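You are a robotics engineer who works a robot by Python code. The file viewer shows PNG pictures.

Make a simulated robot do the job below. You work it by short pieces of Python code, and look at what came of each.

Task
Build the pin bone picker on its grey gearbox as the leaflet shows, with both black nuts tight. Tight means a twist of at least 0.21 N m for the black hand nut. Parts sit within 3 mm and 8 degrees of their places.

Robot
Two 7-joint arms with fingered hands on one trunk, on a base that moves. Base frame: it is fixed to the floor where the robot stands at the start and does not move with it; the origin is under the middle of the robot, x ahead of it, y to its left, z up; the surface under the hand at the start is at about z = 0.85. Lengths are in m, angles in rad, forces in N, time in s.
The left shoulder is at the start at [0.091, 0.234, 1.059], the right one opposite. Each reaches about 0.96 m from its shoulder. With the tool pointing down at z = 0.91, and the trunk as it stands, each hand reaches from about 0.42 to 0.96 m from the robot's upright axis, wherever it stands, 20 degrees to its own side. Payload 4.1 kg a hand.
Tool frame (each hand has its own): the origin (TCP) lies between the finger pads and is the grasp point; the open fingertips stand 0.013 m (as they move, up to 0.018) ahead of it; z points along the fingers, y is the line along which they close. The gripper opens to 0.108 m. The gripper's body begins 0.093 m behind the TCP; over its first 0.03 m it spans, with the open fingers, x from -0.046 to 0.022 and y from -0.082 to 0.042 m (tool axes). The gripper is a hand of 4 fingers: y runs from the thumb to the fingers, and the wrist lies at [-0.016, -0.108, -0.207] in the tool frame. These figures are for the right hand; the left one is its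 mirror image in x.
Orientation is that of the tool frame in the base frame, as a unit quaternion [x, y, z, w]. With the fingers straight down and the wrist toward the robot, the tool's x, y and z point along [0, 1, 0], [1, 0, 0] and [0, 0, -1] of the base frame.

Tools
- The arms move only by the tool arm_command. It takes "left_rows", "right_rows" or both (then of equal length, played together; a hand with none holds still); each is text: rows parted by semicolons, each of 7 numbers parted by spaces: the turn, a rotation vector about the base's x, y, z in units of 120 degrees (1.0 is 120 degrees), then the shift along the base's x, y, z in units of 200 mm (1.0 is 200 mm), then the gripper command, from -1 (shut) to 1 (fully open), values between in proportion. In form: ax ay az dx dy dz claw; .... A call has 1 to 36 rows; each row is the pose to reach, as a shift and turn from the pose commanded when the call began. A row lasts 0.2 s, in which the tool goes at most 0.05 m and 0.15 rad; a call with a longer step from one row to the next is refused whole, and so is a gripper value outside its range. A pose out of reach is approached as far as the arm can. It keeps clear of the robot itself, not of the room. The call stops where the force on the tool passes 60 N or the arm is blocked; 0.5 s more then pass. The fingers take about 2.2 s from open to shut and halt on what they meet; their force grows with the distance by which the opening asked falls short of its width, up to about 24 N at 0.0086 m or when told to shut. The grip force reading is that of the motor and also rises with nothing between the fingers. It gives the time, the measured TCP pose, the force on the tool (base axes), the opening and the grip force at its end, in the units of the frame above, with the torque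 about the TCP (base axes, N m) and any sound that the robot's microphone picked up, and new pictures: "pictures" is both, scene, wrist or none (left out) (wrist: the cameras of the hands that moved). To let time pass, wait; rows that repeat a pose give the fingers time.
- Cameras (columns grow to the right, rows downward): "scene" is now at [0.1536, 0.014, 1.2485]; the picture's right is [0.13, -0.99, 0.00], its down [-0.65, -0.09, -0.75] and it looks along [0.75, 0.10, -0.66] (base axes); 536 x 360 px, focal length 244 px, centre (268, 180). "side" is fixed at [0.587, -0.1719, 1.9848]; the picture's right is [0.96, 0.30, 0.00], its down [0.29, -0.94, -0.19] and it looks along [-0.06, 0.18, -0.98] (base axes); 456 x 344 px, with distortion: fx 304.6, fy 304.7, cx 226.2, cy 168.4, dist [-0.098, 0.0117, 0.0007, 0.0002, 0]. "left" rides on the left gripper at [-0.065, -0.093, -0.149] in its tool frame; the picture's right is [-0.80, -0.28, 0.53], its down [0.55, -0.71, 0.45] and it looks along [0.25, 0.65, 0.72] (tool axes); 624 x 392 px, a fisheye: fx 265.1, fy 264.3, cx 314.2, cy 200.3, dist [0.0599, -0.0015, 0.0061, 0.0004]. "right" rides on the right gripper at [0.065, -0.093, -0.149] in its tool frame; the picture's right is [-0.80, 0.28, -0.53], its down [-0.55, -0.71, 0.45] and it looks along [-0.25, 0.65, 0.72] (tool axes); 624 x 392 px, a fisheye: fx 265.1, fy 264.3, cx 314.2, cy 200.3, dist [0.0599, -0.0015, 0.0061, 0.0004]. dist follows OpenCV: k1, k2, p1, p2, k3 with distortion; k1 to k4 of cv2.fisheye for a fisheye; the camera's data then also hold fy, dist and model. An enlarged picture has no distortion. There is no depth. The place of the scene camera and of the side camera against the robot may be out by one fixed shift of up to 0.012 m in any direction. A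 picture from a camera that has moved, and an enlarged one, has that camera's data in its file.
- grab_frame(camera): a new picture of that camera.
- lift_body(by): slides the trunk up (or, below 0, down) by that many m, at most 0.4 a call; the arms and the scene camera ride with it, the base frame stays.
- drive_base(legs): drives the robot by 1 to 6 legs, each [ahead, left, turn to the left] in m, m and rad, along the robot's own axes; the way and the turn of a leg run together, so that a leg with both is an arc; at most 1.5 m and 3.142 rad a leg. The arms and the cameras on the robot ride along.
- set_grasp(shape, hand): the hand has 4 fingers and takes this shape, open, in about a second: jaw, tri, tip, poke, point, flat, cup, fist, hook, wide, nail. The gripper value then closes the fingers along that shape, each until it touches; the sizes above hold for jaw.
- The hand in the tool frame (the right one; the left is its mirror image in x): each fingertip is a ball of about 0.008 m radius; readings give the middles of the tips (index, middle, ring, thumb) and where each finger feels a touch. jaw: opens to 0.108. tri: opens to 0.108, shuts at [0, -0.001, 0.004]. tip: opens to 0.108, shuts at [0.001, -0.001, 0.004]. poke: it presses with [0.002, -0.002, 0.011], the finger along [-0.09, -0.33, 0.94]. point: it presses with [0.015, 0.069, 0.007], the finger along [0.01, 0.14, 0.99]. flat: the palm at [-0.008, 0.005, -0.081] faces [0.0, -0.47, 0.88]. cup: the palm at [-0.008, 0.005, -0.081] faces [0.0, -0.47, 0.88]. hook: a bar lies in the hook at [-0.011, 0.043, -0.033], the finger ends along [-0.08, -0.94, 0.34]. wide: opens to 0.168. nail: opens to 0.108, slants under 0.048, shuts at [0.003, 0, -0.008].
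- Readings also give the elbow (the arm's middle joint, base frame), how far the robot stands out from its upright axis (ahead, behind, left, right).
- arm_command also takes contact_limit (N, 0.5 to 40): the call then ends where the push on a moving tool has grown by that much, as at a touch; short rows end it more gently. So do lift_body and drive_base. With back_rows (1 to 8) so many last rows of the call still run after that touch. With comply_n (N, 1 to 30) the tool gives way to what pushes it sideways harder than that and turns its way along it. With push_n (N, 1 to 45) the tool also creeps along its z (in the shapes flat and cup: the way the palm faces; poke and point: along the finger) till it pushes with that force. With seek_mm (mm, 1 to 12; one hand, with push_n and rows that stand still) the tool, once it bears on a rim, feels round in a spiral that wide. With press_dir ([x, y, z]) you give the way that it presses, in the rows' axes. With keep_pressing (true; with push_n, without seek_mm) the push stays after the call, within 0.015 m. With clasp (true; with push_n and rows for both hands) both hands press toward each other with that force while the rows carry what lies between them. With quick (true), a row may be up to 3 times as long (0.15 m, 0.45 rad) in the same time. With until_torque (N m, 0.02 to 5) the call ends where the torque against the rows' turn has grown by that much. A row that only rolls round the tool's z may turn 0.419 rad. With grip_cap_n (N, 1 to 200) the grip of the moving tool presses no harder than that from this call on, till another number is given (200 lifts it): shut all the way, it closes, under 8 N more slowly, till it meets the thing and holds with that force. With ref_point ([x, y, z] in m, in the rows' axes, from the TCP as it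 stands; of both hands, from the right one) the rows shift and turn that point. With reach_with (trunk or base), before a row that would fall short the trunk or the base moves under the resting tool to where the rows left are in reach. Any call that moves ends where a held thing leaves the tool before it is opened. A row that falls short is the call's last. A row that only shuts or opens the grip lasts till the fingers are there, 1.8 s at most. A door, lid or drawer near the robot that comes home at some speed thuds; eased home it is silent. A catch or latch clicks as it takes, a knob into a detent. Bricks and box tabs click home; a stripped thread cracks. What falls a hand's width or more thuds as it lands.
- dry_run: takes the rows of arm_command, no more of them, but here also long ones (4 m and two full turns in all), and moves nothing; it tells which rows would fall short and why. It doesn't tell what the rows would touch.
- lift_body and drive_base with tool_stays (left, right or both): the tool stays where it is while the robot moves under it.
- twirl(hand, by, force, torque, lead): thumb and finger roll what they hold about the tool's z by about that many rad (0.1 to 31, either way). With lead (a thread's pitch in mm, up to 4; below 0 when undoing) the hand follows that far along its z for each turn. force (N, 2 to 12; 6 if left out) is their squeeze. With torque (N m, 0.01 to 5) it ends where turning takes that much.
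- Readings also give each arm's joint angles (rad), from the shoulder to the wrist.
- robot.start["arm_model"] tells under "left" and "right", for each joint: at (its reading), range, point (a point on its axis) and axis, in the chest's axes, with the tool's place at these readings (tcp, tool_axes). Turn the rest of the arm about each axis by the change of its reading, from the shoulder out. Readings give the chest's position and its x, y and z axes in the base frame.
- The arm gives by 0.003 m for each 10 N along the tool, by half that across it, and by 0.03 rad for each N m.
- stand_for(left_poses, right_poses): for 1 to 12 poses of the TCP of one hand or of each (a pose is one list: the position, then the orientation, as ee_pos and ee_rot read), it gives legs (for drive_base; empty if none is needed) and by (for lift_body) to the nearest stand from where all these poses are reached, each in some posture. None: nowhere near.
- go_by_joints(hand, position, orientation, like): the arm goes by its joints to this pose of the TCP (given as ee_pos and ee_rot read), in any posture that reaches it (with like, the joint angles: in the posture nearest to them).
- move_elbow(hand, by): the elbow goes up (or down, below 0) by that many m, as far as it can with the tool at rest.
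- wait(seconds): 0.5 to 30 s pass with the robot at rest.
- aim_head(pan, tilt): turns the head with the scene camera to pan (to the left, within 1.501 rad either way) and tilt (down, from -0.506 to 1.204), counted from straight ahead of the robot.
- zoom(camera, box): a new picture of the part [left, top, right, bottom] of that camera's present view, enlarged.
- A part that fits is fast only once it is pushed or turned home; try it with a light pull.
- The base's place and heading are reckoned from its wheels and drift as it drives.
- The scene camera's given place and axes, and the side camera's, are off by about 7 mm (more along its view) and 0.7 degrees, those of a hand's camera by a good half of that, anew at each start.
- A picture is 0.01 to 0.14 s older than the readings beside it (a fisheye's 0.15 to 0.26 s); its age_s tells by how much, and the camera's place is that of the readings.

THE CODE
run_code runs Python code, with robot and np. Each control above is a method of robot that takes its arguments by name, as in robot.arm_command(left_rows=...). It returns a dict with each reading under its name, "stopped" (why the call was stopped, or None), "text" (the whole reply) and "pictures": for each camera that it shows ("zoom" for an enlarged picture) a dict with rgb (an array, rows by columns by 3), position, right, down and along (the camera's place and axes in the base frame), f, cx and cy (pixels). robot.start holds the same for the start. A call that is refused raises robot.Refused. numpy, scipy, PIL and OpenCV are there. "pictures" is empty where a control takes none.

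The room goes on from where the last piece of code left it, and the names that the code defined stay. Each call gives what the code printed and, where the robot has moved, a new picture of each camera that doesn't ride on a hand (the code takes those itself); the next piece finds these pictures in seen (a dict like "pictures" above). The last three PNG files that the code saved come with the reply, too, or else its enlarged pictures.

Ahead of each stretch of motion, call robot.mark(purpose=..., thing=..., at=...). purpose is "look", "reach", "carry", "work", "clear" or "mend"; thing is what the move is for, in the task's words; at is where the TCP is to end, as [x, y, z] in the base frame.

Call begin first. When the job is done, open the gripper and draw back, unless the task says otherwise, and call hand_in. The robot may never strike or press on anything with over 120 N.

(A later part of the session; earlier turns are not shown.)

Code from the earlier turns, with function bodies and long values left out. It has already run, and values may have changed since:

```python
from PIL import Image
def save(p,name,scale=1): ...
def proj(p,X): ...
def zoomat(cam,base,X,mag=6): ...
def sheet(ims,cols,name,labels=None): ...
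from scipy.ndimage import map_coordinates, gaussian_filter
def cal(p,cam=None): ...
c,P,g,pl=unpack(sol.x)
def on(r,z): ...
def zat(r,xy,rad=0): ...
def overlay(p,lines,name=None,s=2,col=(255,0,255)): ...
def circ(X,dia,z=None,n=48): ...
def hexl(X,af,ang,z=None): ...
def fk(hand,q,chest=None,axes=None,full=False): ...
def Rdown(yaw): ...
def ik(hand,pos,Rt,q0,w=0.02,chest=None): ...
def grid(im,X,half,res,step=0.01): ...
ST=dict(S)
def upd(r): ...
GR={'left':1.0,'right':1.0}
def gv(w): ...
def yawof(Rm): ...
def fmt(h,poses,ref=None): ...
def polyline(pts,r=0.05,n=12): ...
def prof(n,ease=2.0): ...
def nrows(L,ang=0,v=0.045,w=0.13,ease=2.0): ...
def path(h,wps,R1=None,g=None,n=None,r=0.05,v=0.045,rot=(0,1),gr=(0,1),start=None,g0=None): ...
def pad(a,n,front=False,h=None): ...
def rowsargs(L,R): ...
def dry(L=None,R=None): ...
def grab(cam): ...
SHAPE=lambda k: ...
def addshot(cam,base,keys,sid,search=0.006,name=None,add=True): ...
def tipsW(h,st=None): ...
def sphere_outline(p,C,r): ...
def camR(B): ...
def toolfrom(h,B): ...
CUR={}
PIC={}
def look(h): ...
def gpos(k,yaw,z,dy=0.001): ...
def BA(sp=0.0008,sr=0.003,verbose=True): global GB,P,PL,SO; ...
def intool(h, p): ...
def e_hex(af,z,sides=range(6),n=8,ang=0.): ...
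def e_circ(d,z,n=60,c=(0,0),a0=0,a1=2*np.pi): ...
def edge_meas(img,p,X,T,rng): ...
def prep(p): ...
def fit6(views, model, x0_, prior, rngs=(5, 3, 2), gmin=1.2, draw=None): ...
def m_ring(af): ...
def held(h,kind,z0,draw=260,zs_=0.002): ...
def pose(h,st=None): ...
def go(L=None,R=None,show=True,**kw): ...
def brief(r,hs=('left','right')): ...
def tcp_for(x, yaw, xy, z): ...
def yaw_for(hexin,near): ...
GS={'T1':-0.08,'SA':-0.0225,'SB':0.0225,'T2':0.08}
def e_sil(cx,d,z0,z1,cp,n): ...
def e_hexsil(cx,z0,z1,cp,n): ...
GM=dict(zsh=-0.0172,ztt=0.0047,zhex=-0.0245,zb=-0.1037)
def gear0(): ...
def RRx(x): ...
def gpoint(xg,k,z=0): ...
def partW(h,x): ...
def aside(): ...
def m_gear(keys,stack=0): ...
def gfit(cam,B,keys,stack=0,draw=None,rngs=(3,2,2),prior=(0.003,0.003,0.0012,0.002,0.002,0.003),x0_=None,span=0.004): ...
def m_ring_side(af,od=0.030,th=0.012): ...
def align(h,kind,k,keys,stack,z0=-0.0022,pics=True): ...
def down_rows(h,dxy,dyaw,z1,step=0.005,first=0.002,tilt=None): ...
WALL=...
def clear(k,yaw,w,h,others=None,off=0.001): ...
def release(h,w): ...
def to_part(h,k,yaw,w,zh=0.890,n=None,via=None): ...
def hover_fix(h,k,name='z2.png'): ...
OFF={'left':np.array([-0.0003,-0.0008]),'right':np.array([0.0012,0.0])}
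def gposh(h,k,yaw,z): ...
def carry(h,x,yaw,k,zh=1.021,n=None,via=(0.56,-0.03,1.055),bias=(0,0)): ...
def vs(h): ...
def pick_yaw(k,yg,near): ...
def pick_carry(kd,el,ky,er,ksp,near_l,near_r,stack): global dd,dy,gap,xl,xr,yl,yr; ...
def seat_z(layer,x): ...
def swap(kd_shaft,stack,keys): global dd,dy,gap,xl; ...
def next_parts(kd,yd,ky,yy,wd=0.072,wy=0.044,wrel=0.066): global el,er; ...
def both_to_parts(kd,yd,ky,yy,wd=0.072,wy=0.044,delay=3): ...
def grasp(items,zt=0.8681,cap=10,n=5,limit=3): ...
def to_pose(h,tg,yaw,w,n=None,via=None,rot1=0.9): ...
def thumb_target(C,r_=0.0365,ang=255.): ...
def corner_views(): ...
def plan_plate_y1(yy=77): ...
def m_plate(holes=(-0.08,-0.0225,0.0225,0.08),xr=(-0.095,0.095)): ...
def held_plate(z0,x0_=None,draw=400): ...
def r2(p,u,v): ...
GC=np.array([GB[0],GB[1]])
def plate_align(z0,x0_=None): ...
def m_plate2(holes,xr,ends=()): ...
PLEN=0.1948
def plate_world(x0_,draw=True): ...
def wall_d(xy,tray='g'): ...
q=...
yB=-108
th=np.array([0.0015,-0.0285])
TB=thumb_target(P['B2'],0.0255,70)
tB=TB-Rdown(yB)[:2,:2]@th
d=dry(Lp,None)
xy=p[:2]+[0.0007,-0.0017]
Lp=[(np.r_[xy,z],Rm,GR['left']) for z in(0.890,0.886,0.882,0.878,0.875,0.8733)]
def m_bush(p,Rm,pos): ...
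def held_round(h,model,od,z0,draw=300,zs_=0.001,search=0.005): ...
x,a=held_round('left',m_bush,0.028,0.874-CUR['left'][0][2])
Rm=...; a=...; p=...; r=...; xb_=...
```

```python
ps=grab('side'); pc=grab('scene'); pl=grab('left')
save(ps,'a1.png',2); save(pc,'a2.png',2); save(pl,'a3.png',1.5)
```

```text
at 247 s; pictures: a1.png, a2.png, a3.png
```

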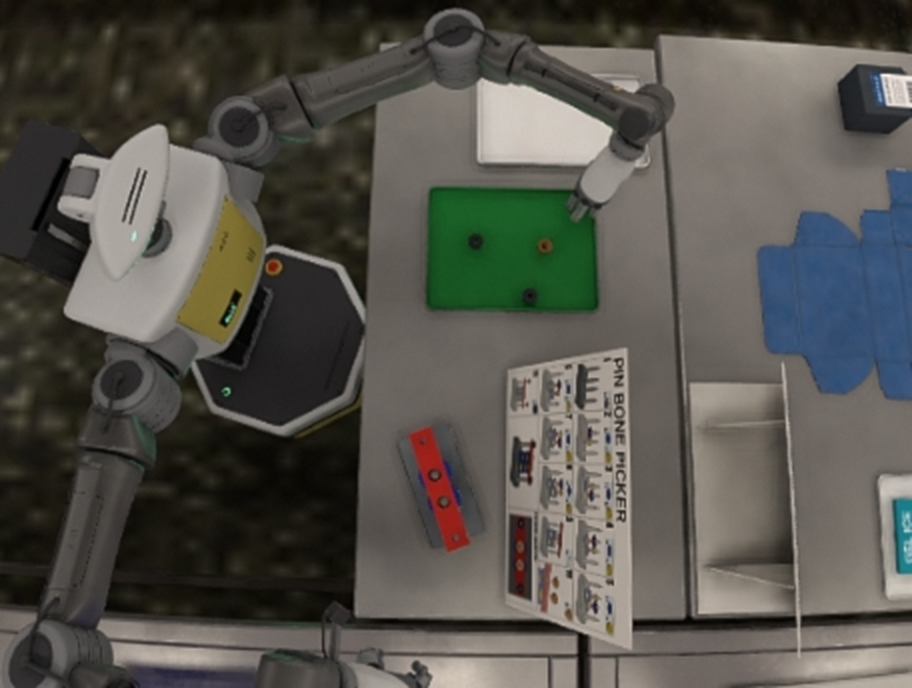

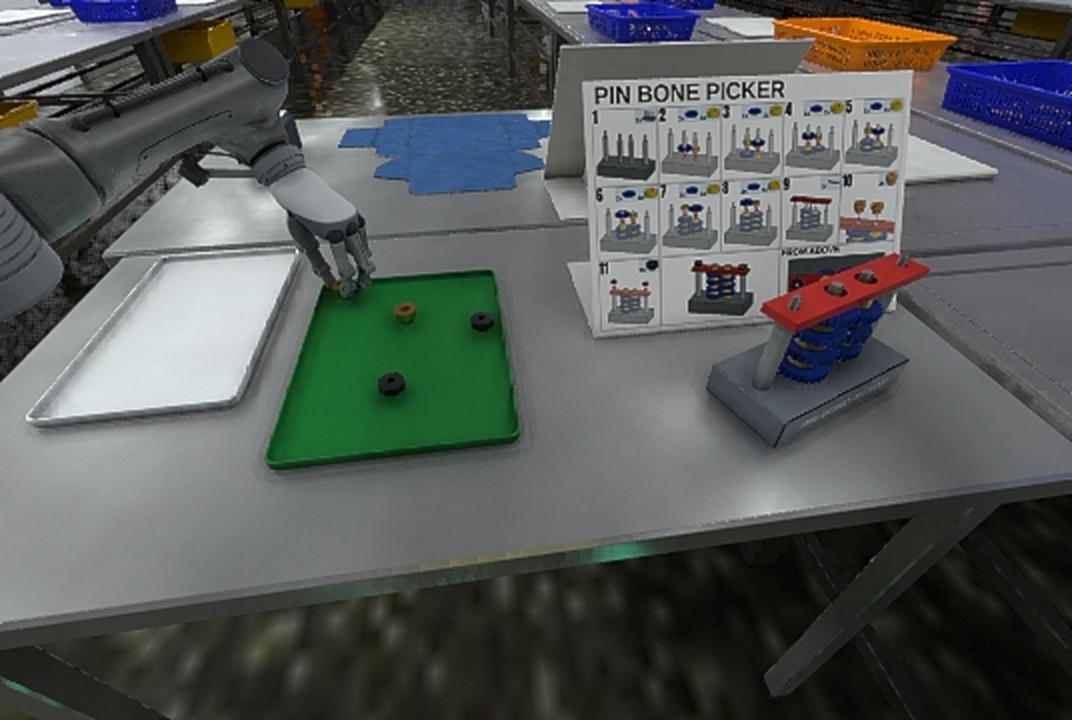

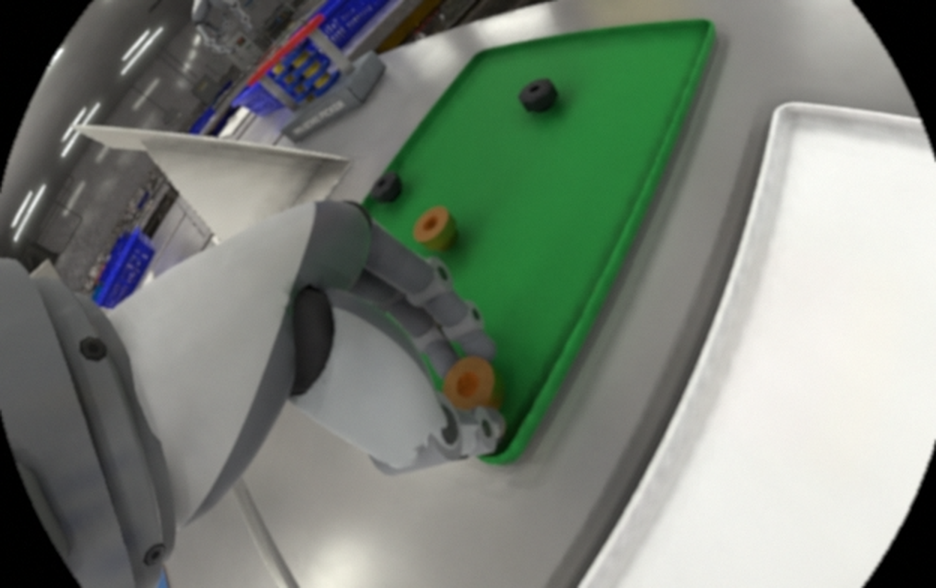

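```python
p=pose('left')[0]
tg=tcp_for(xb_,30,P['SB'],1.023); tg[:2]+=[-0.0015,0]
a=path('left',[p+[-0.002,-0.004,0.10],(0.57,0.03,1.06),tg+[0,0,0.035],tg],30,r=[0.06,0.10,0.03],rot=(0.07,0.88))
print(len(a)); 
for q in a: print(q[0].round(4),round(yawof(q[1]),1))
r=dry(a)
print(ST['left_fingertips'])
```

```text
25
[0.6902 0.367  0.8814] -108.0
[0.6897 0.3661 0.9057] -108.0
[0.6881 0.3619 0.9378] -105.1
[0.6826 0.347  0.9657] -97.7
[0.6735 0.3214 0.9831] -90.3
[0.663  0.292  0.9919] -82.9
[0.6525 0.2623 0.9996] -75.5
[0.6419 0.2326 1.0073] -68.1
[0.6314 0.2028 1.015 ] -60.7
[0.6208 0.1731 1.0228] -53.3
[0.6103 0.1434 1.0305] -45.9
[0.5999 0.1136 1.0382] -38.4
[0.5909 0.0832 1.045 ] -31.0
[0.5843 0.0519 1.0506] -23.6
[0.58   0.02   1.0548] -16.2
[ 0.5782 -0.0123  1.0576] -8.8
[ 0.5788 -0.0447  1.059 ] -1.4
[ 0.5815 -0.0771  1.0592] 6.0
[ 0.585  -0.1094  1.059 ] 13.4
[ 0.5885 -0.1417  1.0588] 20.8
[ 0.5919 -0.174   1.0585] 28.2
[ 0.5954 -0.2062  1.0583] 30.0
[ 0.5988 -0.2374  1.0526] 30.0
[ 0.5998 -0.2468  1.0311] 30.0
[ 0.5998 -0.2468  1.023 ] 30.0
every row is in reach
left fingertips at the last pose, as now bent (base frame): [[0.618, -0.246, 1.018], [0.61, -0.23, 1.019], [0.578, -0.227, 1.085], [0.582, -0.255, 1.02]]
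[[-0.0091, 0.0176, 0.0045], [0.0097, 0.0181, 0.0037], [0.0265, -0.0077, -0.0617], [0.0009, -0.0188, 0.0036]]
at 247 s; pictures: scene, side
```

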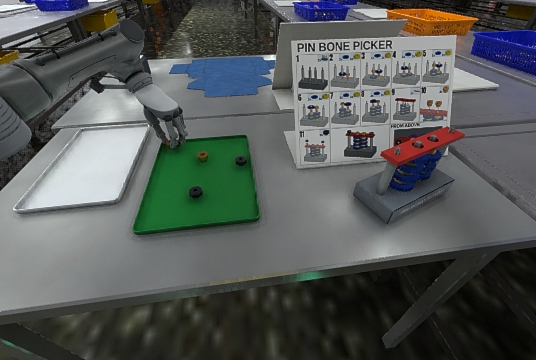

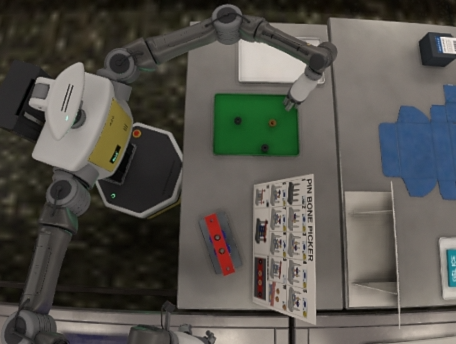

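```python
ps=grab('side'); pc=grab('scene')
ims=[]
for cam,B in(('side',ps),('scene',pc)):
    for k in('SA','SB'):
        v=cal(zoomat(cam,cal(B),P[k],6))
        im=overlay(v,[circ(P[k],0.008),circ(P[k],0.012,0.9952),circ(P[k],0.0207,0.990)],s=4)
        uv=(proj(v,P[k])[0]*4).astype(int); ims.append(im[uv[1]-200:uv[1]+200,uv[0]-200:uv[0]+200])
sheet(ims,2,'a1.png')
```

```text
at 247 s; pictures: a1.png
```

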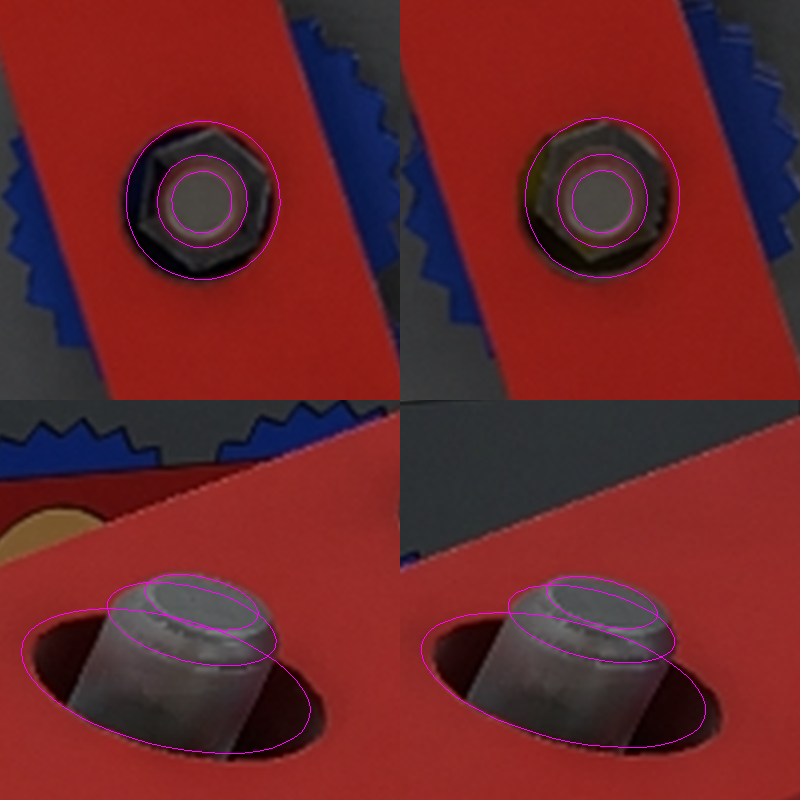

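```python
robot.mark(purpose='carry',thing='brown bush',at=[float(v) for v in np.r_[tg[:2],1.002]])
r=go(a,None)
xb2,im=held_round('left',m_bush,0.028,0.0017)
v=cal(zoomat('left',cal(PIC['left']),P['SB']+[0,0,0.005],4))
C,M=partW('left',xb2)
overlay(v,[circ(P['SB'],0.008),circ(P['SB'],0.0207,0.990),circ(P['SA'],0.008),circ(P['SA'],0.0207,0.990),circ(C,0.028)],'a1.png',s=2)
save(im,'a2.png'); save(PIC['left'],'a3.png',1.5); print(C)
```

```text
t 253.0 stopped: None chest z 1.0429
left [ 0.5991 -0.247   1.0238] vs cmd [-0.6 -0.2  0.8] yaw 30.1 (30.0) tilt [-0.21  0.4 ] F [0.2, -0.9, 0.1] M [0.02, 0.03, -0.01] w 0.0203 gf 9.8 elb [0.39 0.04 1.23]
  > left_touch: [[-0.0074, 0.0122, 0.0052], [0.0065, 0.0128, 0.0042], -, [-0.001, -0.0124, 0.0033]]
left held mm [1.06 1.24 2.01] tilt [0.3 1.2] inl 105 148
[ 0.5994 -0.2454  1.0259]
at 253 s; pictures: scene, side, a1.png, a2.png, a3.png
```

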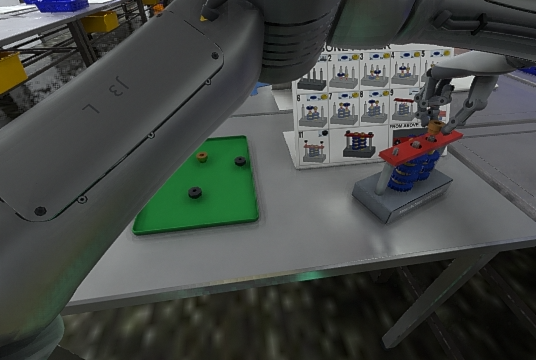

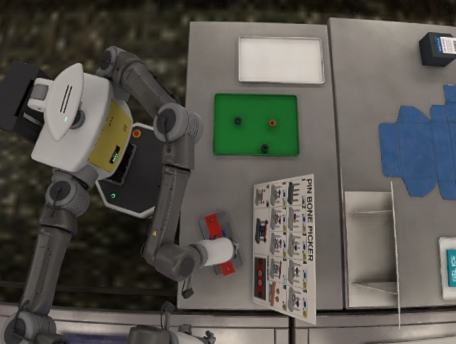

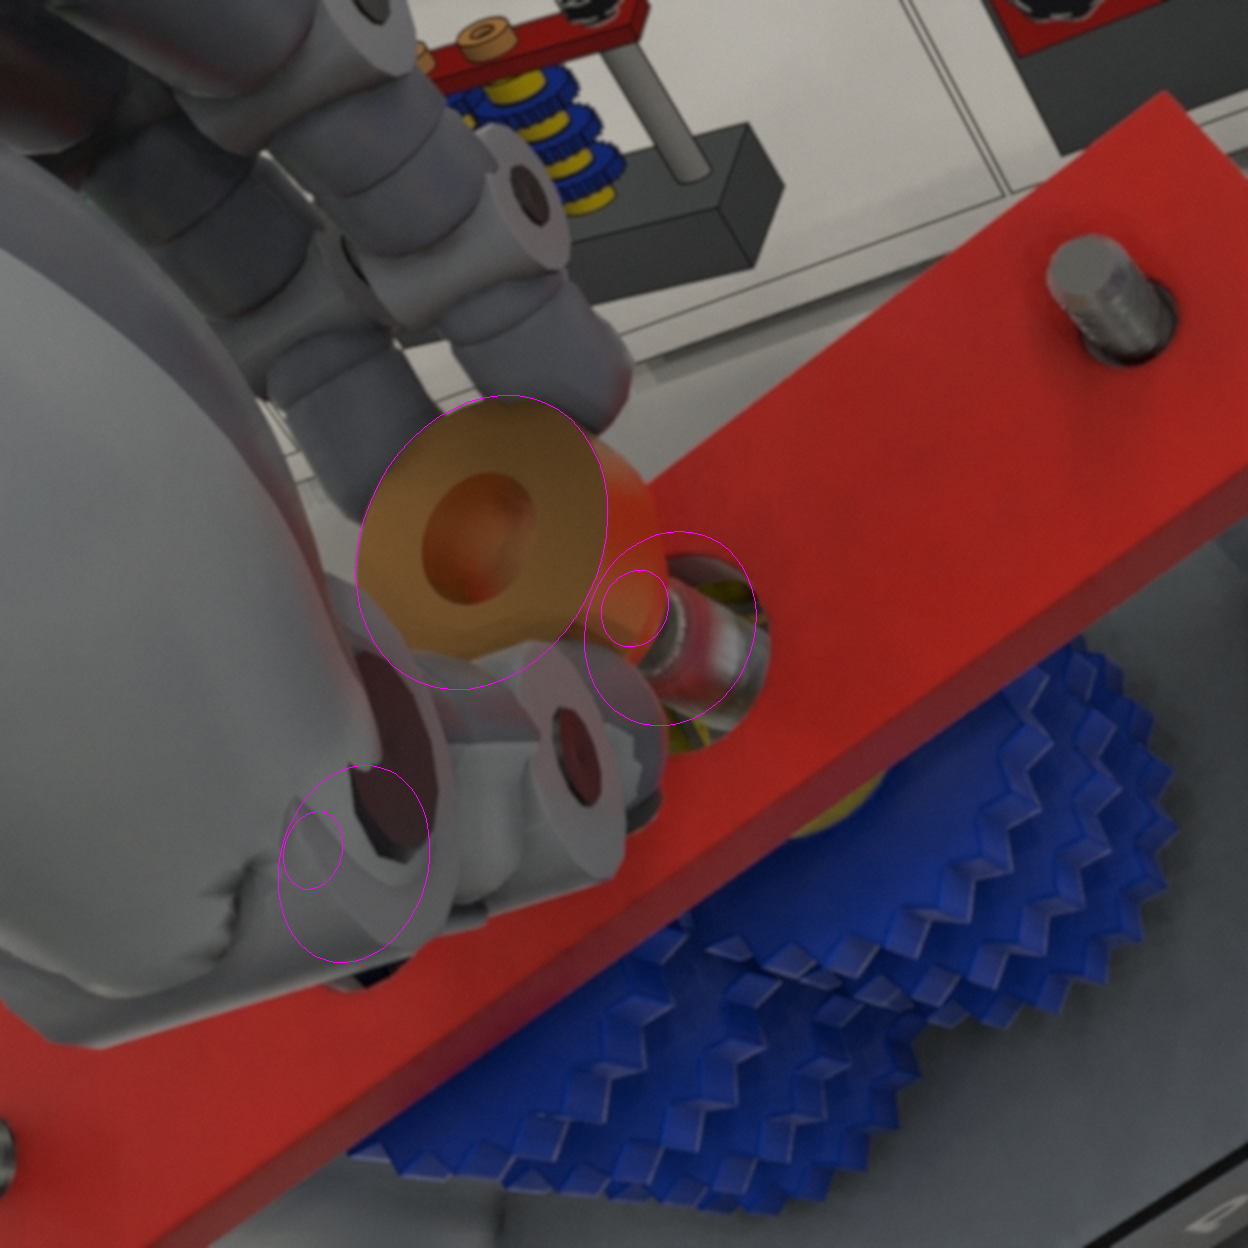

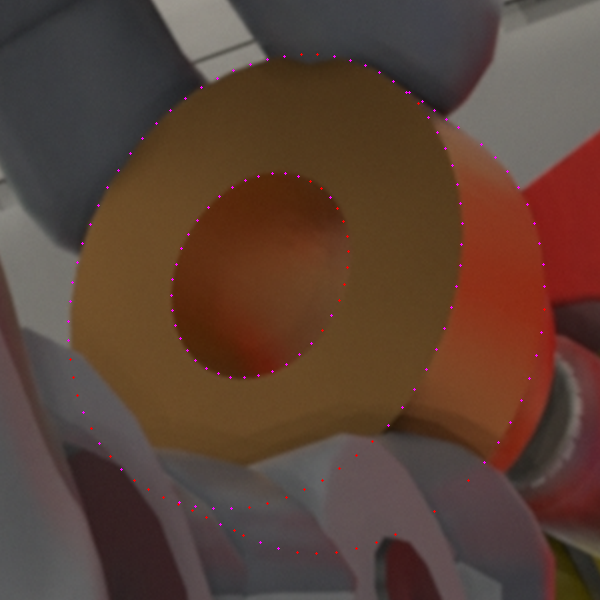

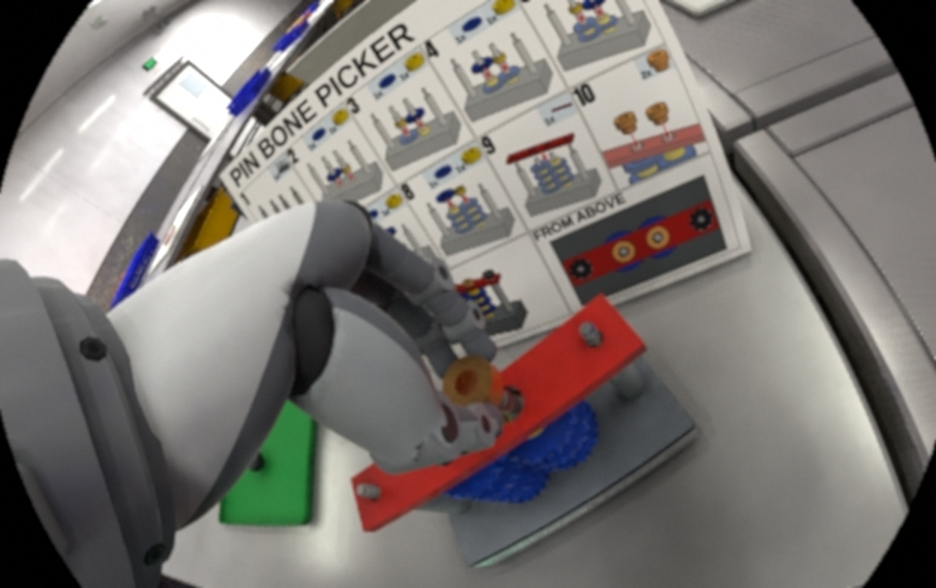

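```python
print(GS, GM)
pc=grab('scene')
v=cal(zoomat('scene',cal(pc),P['SB']+[0,0,0.01],6))
im=overlay(v,[circ(P['SB'],0.008),circ(P['SB'],0.012,0.9952),circ(C,0.020,C[2]-0.020),circ(C,0.028,C[2]-0.010),circ(C,0.028)],s=4)
uv=(proj(v,P['SB']+[0,0,0.012])[0]*4).astype(int); save(im[uv[1]-350:uv[1]+350,uv[0]-350:uv[0]+350],'a1.png')
```

```text
{'T1': -0.08, 'SA': -0.0225, 'SB': 0.0225, 'T2': 0.08} {'zsh': -0.0172, 'ztt': 0.0047, 'zhex': -0.0245, 'zb': -0.1037}
at 253 s; pictures: a1.png
```

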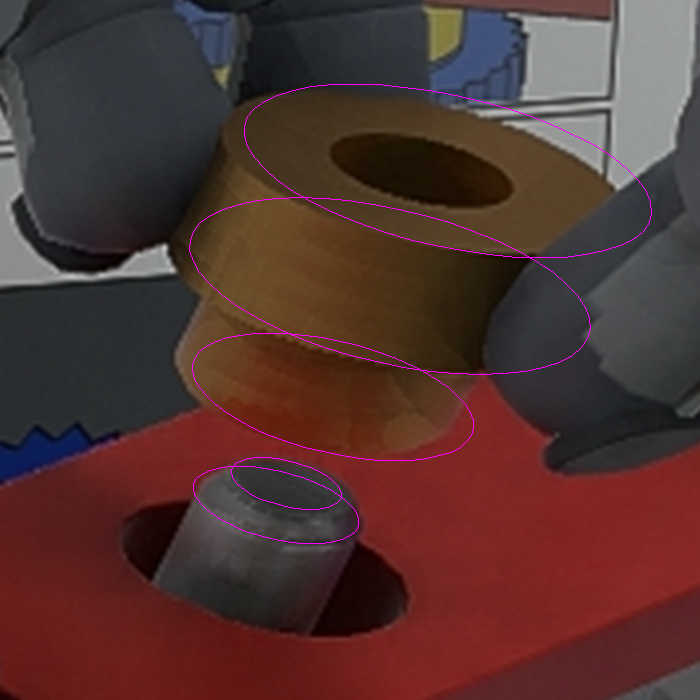

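```python
print(PLEN)
def plate_hand(h,k,holes,xr,ends,draw=500):
    # plate pose seen by the hand camera (world frame of this picture)
    B=cal(PIC[h]); views=[cal(zoomat(h,B,np.r_[P[j][:2],0.990],4)) for j in holes]
    g=gear0(); x=np.r_[g[:2],0.990,0,0,g[5]]
    mdl=m_plate2([j for j in holes],xr,ends)
    best=None
    st=np.arange(-0.004,0.0041,0.0004); D=np.array([[a,b,c] for a in st for b in st for c in(-0.002,-0.001,0,0.001,0.002)]); sc=np.zeros(len(D)); Rm=RRx(x)
    for v in views:
        img=np.stack([gaussian_filter(v['rgb'][...,c].astype(float),1.5) for c in range(3)],-1); gy,gx=np.gradient(img,axis=(0,1))
        X,T=mdl(v,Rm,x[:3]); X=X@Rm.T+x[:3]; T=T@Rm.T
        uv=proj(v,X); t=proj(v,X+T*1e-4)-uv; t/=np.linalg.norm(t,axis=1)[:,None]
        U=np.rint(proj(v,(X[None]+D[:,None]).reshape(-1,3))).astype(int); H,W=img.shape[:2]
        ins=(U[:,0]>=0)&(U[:,0]<W)&(U[:,1]>=0)&(U[:,1]<H); U[~ins]=0
        tt=np.tile(t,(len(D),1)); gn=np.linalg.norm(gx[U[:,1],U[:,0]]*tt[:,1:2]-gy[U[:,1],U[:,0]]*tt[:,0:1],axis=1)*ins
        sc+=np.tanh(gn/3).reshape(len(D),-1).sum(1)
    x0=x.copy(); x[:3]+=D[sc.argmax()]
    x,ni,nd,pics=fit6(views,mdl,x,[0.003,0.003,0.0015,0.006,0.006,0.006],rngs=(4,3,2),gmin=0.7,draw=draw)
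    print('plate d mm',((x-x0)[:3]*1000).round(2),'deg',np.degrees((x-x0)[3:]).round(2),'inl',ni,nd)
    return x,pics
```

```text
0.1948
at 253 s; pictures: none, as the robot has not moved
```

```python
def plate_hand(h,keys,draw=560):
    B=cal(PIC[h]); views=[]
    for j in keys:
        v=cal(zoomat(h,B,np.r_[P[j][:2],0.990],5)); c=GS[j]
        v['model_fn']=m_plate2((c,),(max(-0.095,c-0.028),min(0.095,c+0.028)),(np.sign(c),) if j[0]=='T' else ()); views.append(v)
    g=gear0(); x=np.r_[g[:2],0.990,0,0,g[5]]
    st=np.arange(-0.004,0.0041,0.0004); D=np.array([[a,b,c] for a in st for b in st for c in(-0.002,-0.001,0,0.001,0.002)]); sc=np.zeros(len(D)); Rm=RRx(x)
    for v in views:
        img=np.stack([gaussian_filter(v['rgb'][...,c].astype(float),1.5) for c in range(3)],-1); gy,gx=np.gradient(img,axis=(0,1))
        X,T=v['model_fn'](v,Rm,x[:3]); X=X@Rm.T+x[:3]; T=T@Rm.T
        uv=proj(v,X); t=proj(v,X+T*1e-4)-uv; t/=np.linalg.norm(t,axis=1)[:,None]
        U=np.rint(proj(v,(X[None]+D[:,None]).reshape(-1,3))).astype(int); H,W=img.shape[:2]
        ins=(U[:,0]>=0)&(U[:,0]<W)&(U[:,1]>=0)&(U[:,1]<H); U[~ins]=0
        tt=np.tile(t,(len(D),1)); gn=np.linalg.norm(gx[U[:,1],U[:,0]]*tt[:,1:2]-gy[U[:,1],U[:,0]]*tt[:,0:1],axis=1)*ins
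        sc+=np.tanh(gn/3).reshape(len(D),-1).sum(1)
    x0=x.copy(); x[:3]+=D[sc.argmax()]
    x,ni,nd,pics=fit6(views,lambda p,Rm,pos:p['model_fn'](p,Rm,pos),x,[0.003,0.003,0.0015,0.006,0.006,0.006],rngs=(4,3,2),gmin=0.7,draw=draw)
    print('plate d mm',((x-x0)[:3]*1000).round(2),'deg',np.degrees((x-x0)[3:]).round(2),'inl',ni,nd)
    return x,pics
xp,pics=plate_hand('left',['SB','T2','T1'],draw=400)
sheet(pics,3,'a1.png')
hole=gpoint(xp,'SB'); print('hole',hole,'bush',C,'bush-hole mm',((C-hole)*1000).round(2))
def m_bush2(p,Rm,pos):
    X,T=m_bush(p,Rm,pos); cp=Rm.T@(p['position']-pos); s=e_sil(0,0.020,-0.014,-0.018,cp,5)
    return np.vstack([X,s[0]]),np.vstack([T,s[1]])
v=cal(zoomat('scene',cal(pc),P['SB']+[0,0,0.01],6))
xs_,ni,nd,pics=fit6([v],m_bush2,[C[0]+0.0007,C[1]+0.0013,C[2],0,0,0],[0.002,0.002,0.001,0.02,0.02,0.0001],rngs=(3,2,2),gmin=0.7,draw=150)
print('scene bush',xs_[:3],np.degrees(xs_[3:5]),ni,nd); save(pics[0],'a2.png',2)
```

```text
plate d mm [-3.01 -2.62  1.59] deg [ 0.07 -0.65 -0.39] inl 137 174
hole [ 0.5975 -0.2487  0.9917] bush [ 0.5994 -0.2454  1.0259] bush-hole mm [ 1.94  3.25 34.15]
scene bush [ 0.6015 -0.2448  1.0247] [0.8829 1.5958] 139 158
at 253 s; pictures: a2.png
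```

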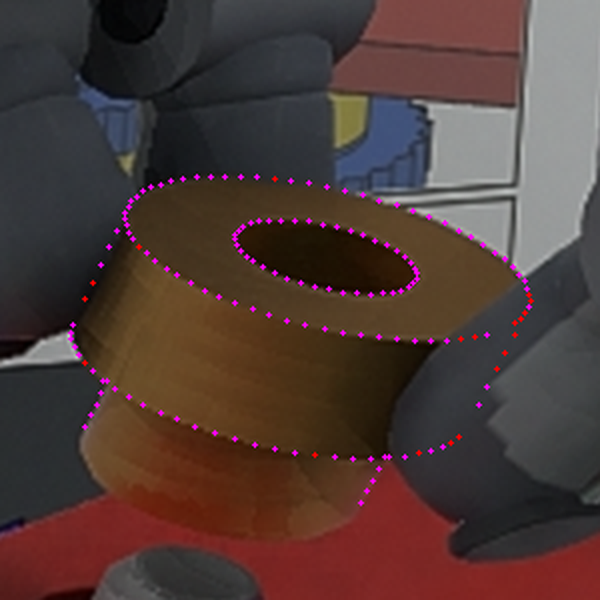

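```python
a=down_rows('left',np.array([-0.0006,-0.0016]),0,1.0035,step=0.004,first=0.003)
r=go(a,None,contact_limit=3)
pc=grab('scene')
def scene_look(k,name='a1.png',dz=0.008,w=350):
    pc=grab('scene'); v=cal(zoomat('scene',cal(pc),P[k]+[0,0,dz],6))
    im=overlay(v,[circ(P[k],0.028,1.000)] if k[0]=='S' else [circ(P[k],0.016,0.990)],s=4)
    uv=(proj(v,P[k]+[0,0,dz])[0]*4).astype(int); save(im[max(0,uv[1]-w):uv[1]+w,max(0,uv[0]-w):uv[0]+w],name); return v
v=scene_look('SB',dz=0.002)
xb3,im=held_round('left',m_bush,0.028,0.002)
save(zoomat('left',cal(PIC['left']),P['SB'],4),'a2.png',1.3)
```

```text
t 254.7 stopped: None chest z 1.0429
left [ 0.5997 -0.248   1.0041] vs cmd [0.5 0.5 0.6] yaw 30.2 (30.0) tilt [-0.04  0.47] F [0.1, 1.2, 0.9] M [0.01, -0.05, -0.01] w 0.0203 gf 9.8 elb [0.39 0.04 1.22]
  > left_touch: [[-0.0074, 0.0136, 0.0058], [0.0059, 0.0136, 0.0039], -, [0.0002, -0.0134, 0.0023]]
left held mm [0.69 0.9  2.24] tilt [1.  1.7] inl 110 145
at 255 s; pictures: scene, side, a1.png, a2.png
```

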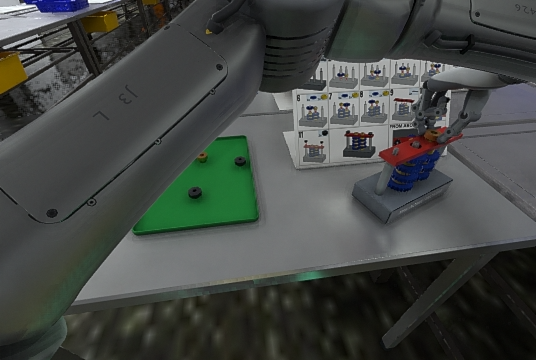

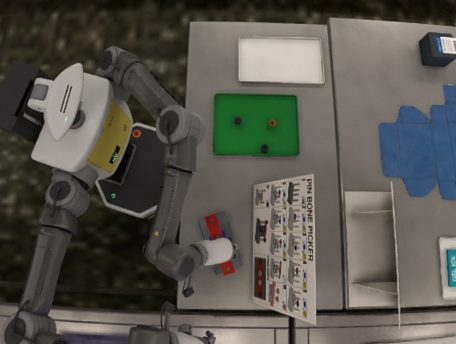

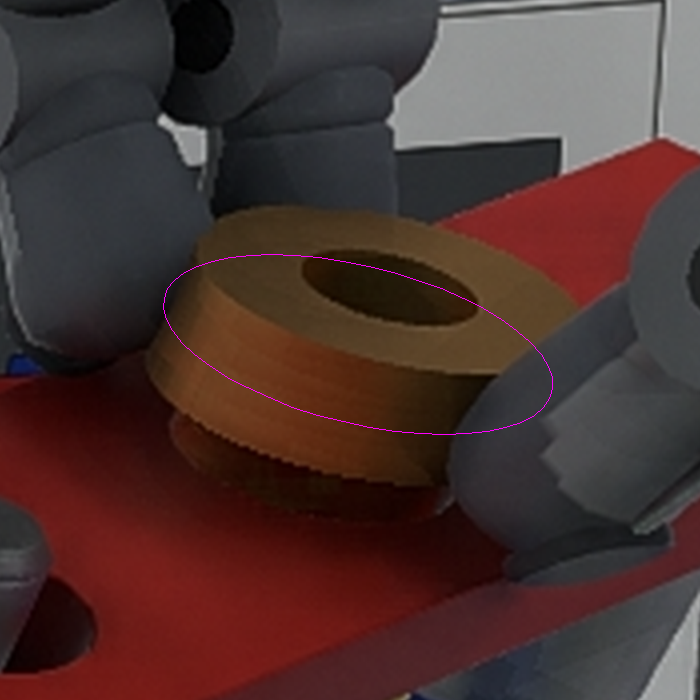

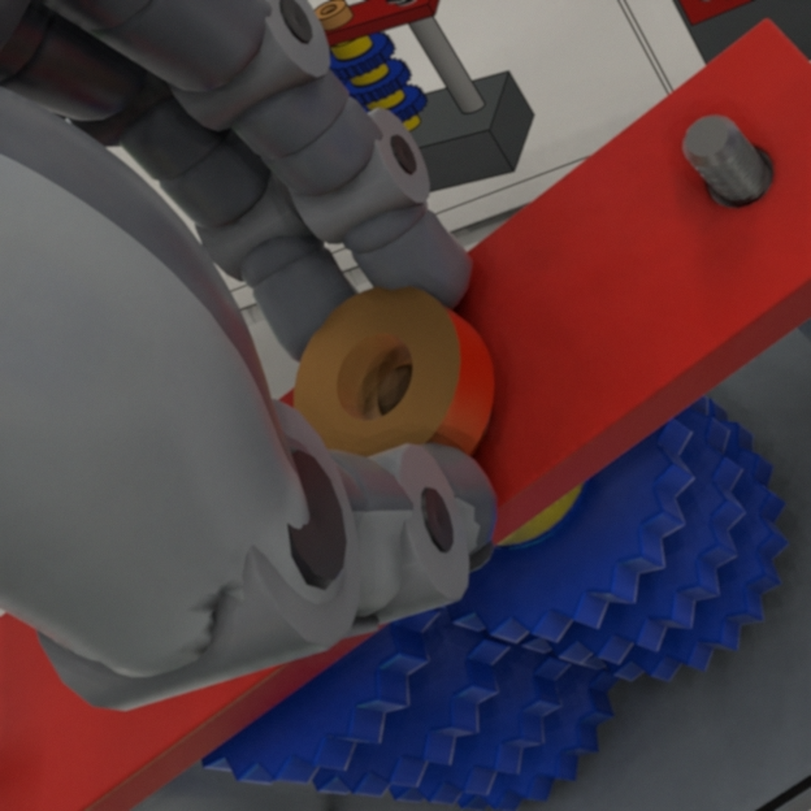

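```python
robot.mark(purpose='clear',thing='brown bush',at=[float(v) for v in pose('left')[0]])
r=release('left',0.040); brief(r,['left'])
v=scene_look('SB',dz=0.002)
save(zoomat('left',cal(PIC['left']),P['SB'],4),'a2.png',1.3)
```

```text
t 256.2 stopped: None chest z 1.0429
left [ 0.5996 -0.2475  1.0035] vs cmd [0.5 0.9 0. ] yaw 30.1 (30.0) tilt [-0.11  0.46] F [0.0, 0.08, 0.71] M [0.01, -0.02, 0.01] w 0.0403 gf 0.0 elb [0.39 0.04 1.22]
at 256 s; pictures: scene, side, a1.png, a2.png
```

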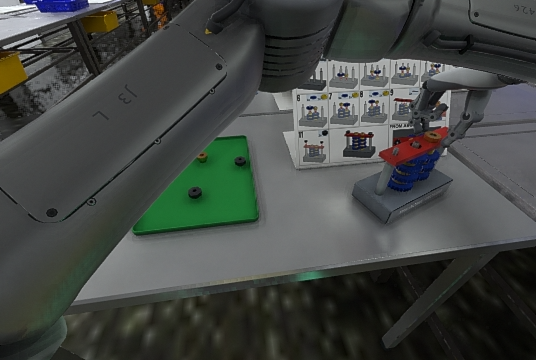

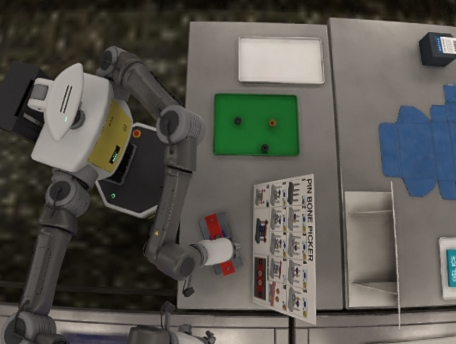

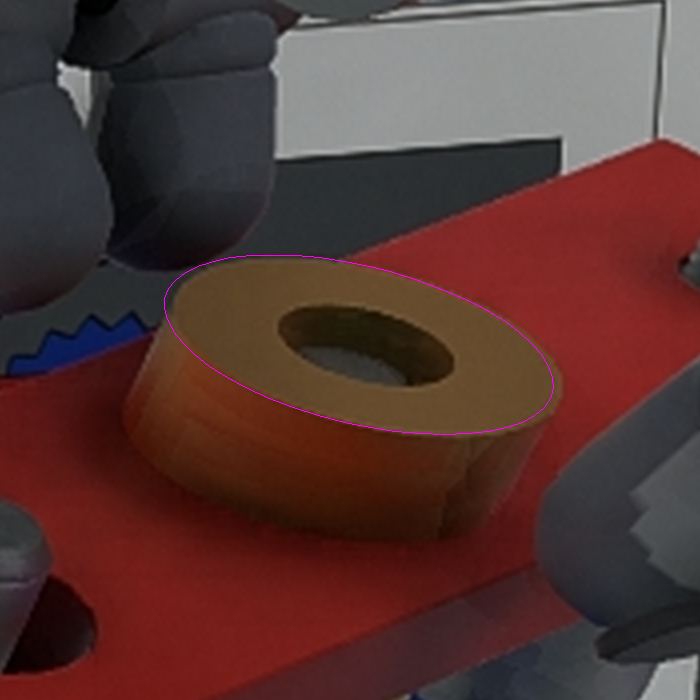

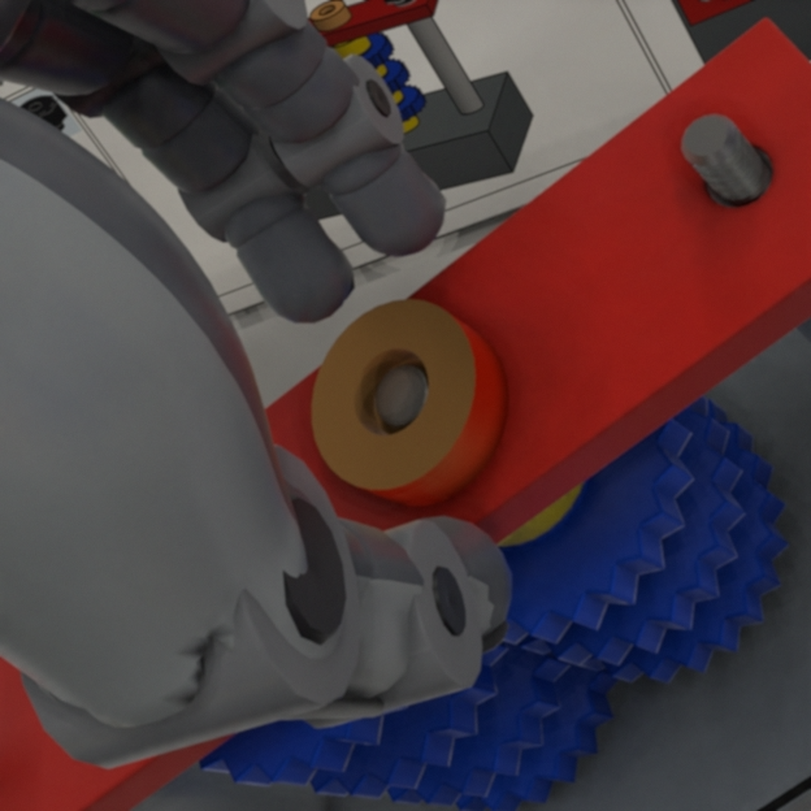

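```python
print(OFF)
tg=tcp_for(np.array([0.0006,0.001]),30,P['B1'],0.896)
a=to_pose('left',tg,30,0.040,via=[0.585,0.03,1.06])
print(len(a)); 
for q in a[::2]: print(q[0].round(4))
r=dry(a)
```

```text
{'left': array([-0.0003, -0.0008]), 'right': array([0.0012, 0.    ])}
17
[ 0.5992 -0.2484  1.0141]
[ 0.5972 -0.209   1.06  ]
[ 0.5929 -0.1245  1.06  ]
[ 0.5893 -0.0399  1.0591]
[0.594  0.0436 1.0479]
[0.6093 0.1231 1.0237]
[0.6292 0.1998 0.9938]
[0.6438 0.256  0.9381]
[0.6445 0.2584 0.896 ]
every row is in reach
left fingertips at the last pose, as now bent (base frame): [[0.672, 0.265, 0.891], [0.663, 0.281, 0.892], [0.624, 0.279, 0.956], [0.617, 0.246, 0.893]]
at 256 s; pictures: scene, side
```

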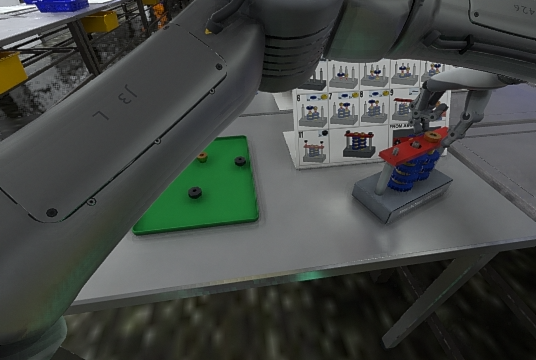

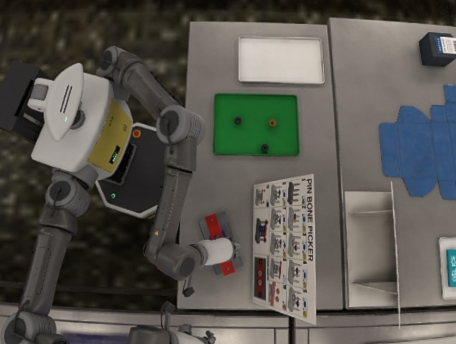

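```python
OFF['left']=np.array([0.0004,0.0005])
tg=gposh('left','B1',30,0.896)
a=to_pose('left',tg,30,0.040,via=[0.585,0.03,1.06],n=19)
robot.mark(purpose='reach',thing='brown bush',at=[float(tg[0]),float(tg[1]),0.8725])
r=go(a,None)
e,im=hover_fix('left','B1','a1.png')
```

```text
t 260.5 stopped: None chest z 1.0417
left [0.6421 0.2611 0.8951] vs cmd [-2.3  2.1 -0.9] yaw 30.1 (30.0) tilt [-0.15  0.37] F [0.2, 0.1, 0.0] M [0.01, -0.03, 0.04] w 0.0403 gf 0.0 elb [0.35 0.5  1.17]
left B1 seen-nominal mm [-1.8  1.2] correction [ 0.5 -1. ] hex 0.9 size 13.22 score 0.27
at 260 s; pictures: scene, side, a1.png
```

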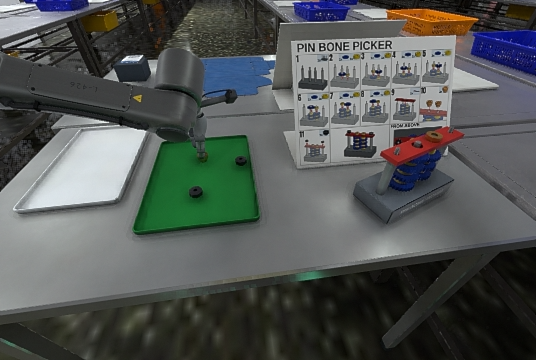

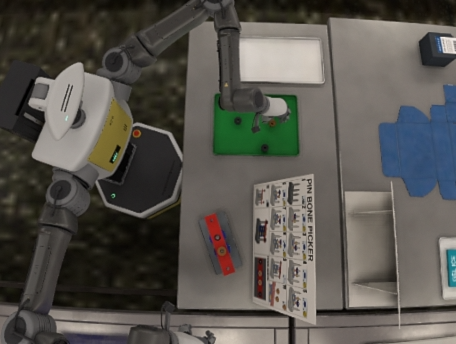

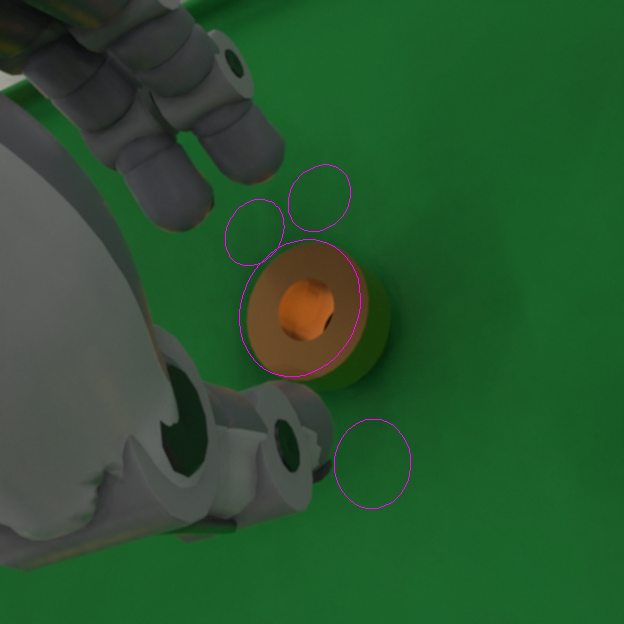

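```python
def seen_round(h,k,model,search=0.005,draw=300,mag=5):
    q=cal(zoomat(h,cal(PIC[h]),P[k],mag)); X0=P[k]
    img=np.stack([gaussian_filter(q['rgb'][...,c].astype(float),1.5) for c in range(3)],-1); gy,gx=np.gradient(img,axis=(0,1))
    X,T=model(q,np.eye(3),X0); X=X+X0; uv=proj(q,X); t=proj(q,X+T*1e-4)-uv; t/=np.linalg.norm(t,axis=1)[:,None]
    st=np.arange(-search,search+1e-9,0.0002); D=np.array([[a,b,0] for a in st for b in st])
    U=np.clip(np.rint(proj(q,(X[None]+D[:,None]).reshape(-1,3))).astype(int),0,q['rgb'].shape[0]-1); tt=np.tile(t,(len(D),1))
    gn=np.linalg.norm(gx[U[:,1],U[:,0]]*tt[:,1:2]-gy[U[:,1],U[:,0]]*tt[:,0:1],axis=1); d0=D[np.tanh(gn/2).reshape(len(D),-1).sum(1).argmax()]
    x,ni,nd,pics=fit6([q],model,np.r_[X0+d0,0,0,0],[0.003,0.003,0.0007,0.003,0.003,0.0001],rngs=(5,3,2),gmin=0.6,draw=draw)
    e=(x[:3]-X0)[:2]-vs(h)[:2]
    print(h,k,'seen-nominal mm',((x[:3]-X0)*1000).round(1),'correction',(e*1000).round(1),'inl',ni,nd)
    return x,e,pics[0]
x,e,im=seen_round('left','B1',m_bush); save(im,'a1.png')
```

```text
left B1 seen-nominal mm [-2.2 -0.1 -0.8] correction [ 0.1 -2.3] inl 140 150
at 260 s; pictures: a1.png
```

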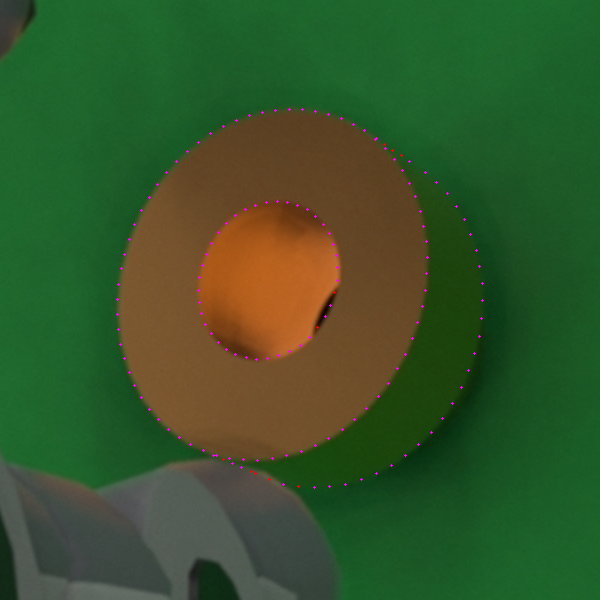

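```python
ok=grasp({'left':('B1',e+0.35*vs('left')[:2])},zt=0.8728,cap=10)
xb_,im=held_round('left',m_bush,0.028,0.0015); save(im,'a1.png')
```

```text
t 261.8 stopped: None chest z 1.0417
left [0.6435 0.2581 0.8736] vs cmd [-0.2  0.6  0.4] yaw 30.1 (30.0) tilt [-0.23  0.45] F [0.1, -0.7, 0.2] M [0.03, 0.01, -0.01] w 0.0403 gf 0.1 elb [0.36 0.5  1.16]
t 263.5 stopped: None chest z 1.0417
left [0.6425 0.2574 0.8741] vs cmd [-1.3 -0.1  0.9] yaw 30.0 (30.0) tilt [-0.2   0.36] F [0.1, -0.02, -0.01] M [-0.03, 0.03, 0.0] w 0.0192 gf 9.9 elb [0.36 0.5  1.16]
  > left_touch: [[-0.0071, 0.0109, 0.005], [0.0071, 0.0127, 0.004], -, [0.0019, -0.0138, 0.0026]]
left held mm [-0.79  1.42  1.82] tilt [0.2 0.1] inl 113 136
at 264 s; pictures: scene, side, a1.png
```

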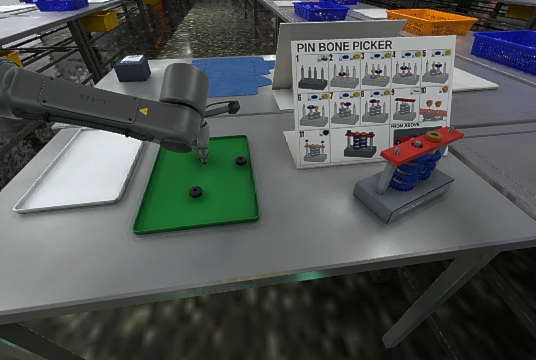

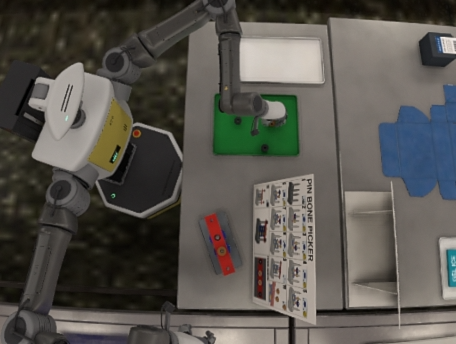

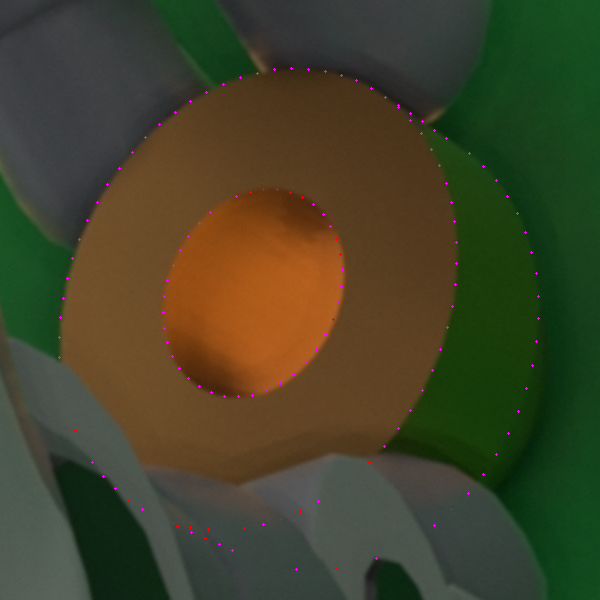

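```python
p=pose('left')[0]
tg=tcp_for(np.array([0.0001,0.0014]),30,P['SA'],1.023); tg[:2]+=[-0.0011,-0.0008]
a=path('left',[p+[0,0,0.10],(0.58,0.02,1.06),tg+[0,0,0.037],tg],30,r=[0.06,0.10,0.03],n=19)
robot.mark(purpose='carry',thing='brown bush',at=[float(v) for v in np.r_[tg[:2],1.0035]])
r=go(a,None)
xb2,im=held_round('left',m_bush,0.028,0.0018)
C,M=partW('left',xb2)
xp,pics=plate_hand('left',['SA','T2','T1'],draw=400)
hole=gpoint(xp,'SA'); print('hole',hole,'bush',C,'bush-hole mm',((C-hole)*1000).round(2))
pc=grab('scene'); v=cal(zoomat('scene',cal(pc),P['SA']+[0,0,0.01],6))
xs_,ni,nd,pics2=fit6([v],m_bush2,[C[0]+0.0007,C[1]+0.0008,C[2],0,0,0],[0.002,0.002,0.001,0.02,0.02,0.0001],rngs=(4,3,2,2),gmin=0.7,draw=150)
print('scene bush',xs_[:3],np.degrees(xs_[3:5]),ni,nd,'vs pin',((xs_[:3]-P['SA'])*1000).round(1))
im2=overlay(v,[circ(P['SA'],0.008),circ(P['SA'],0.012,0.9952),circ(P['SA'],0.0207,0.990),circ(xs_[:3],0.028)],s=4)
uv=(proj(v,P['SA']+[0,0,0.012])[0]*4).astype(int); save(im2[uv[1]-350:uv[1]+350,uv[0]-350:uv[0]+350],'a1.png')
save(pics[0],'a2.png'); save(im,'a3.png')
```

```text
t 268.0 stopped: None chest z 1.0412
left [ 0.5726 -0.2117  1.023 ] vs cmd [-0.8  0.2  0. ] yaw 30.1 (30.0) tilt [-0.18  0.15] F [0.7, 0.1, -0.5] M [-0.02, 0.0, 0.02] w 0.0195 gf 10.4 elb [0.39 0.09 1.26]
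  > left_touch: [[-0.0063, 0.01, 0.004], [0.006, 0.0122, 0.0039], -, [0.0018, -0.0138, 0.0029]]
left held mm [-0.9   1.14  1.66] tilt [-1.7  1.5] inl 121 145
plate d mm [-2.09 -0.89  1.7 ] deg [ 0.27 -1.05 -0.23] inl 104 159
hole [ 0.5718 -0.2106  0.9915] bush [ 0.5713 -0.2112  1.0247] bush-hole mm [-0.59 -0.53 33.14]
scene bush [ 0.5721 -0.2114  1.0235] [-1.8232  0.5649] 130 159 vs pin [-1.8 -1.6 26.3]
at 268 s; pictures: scene, side, a1.png, a2.png, a3.png
```

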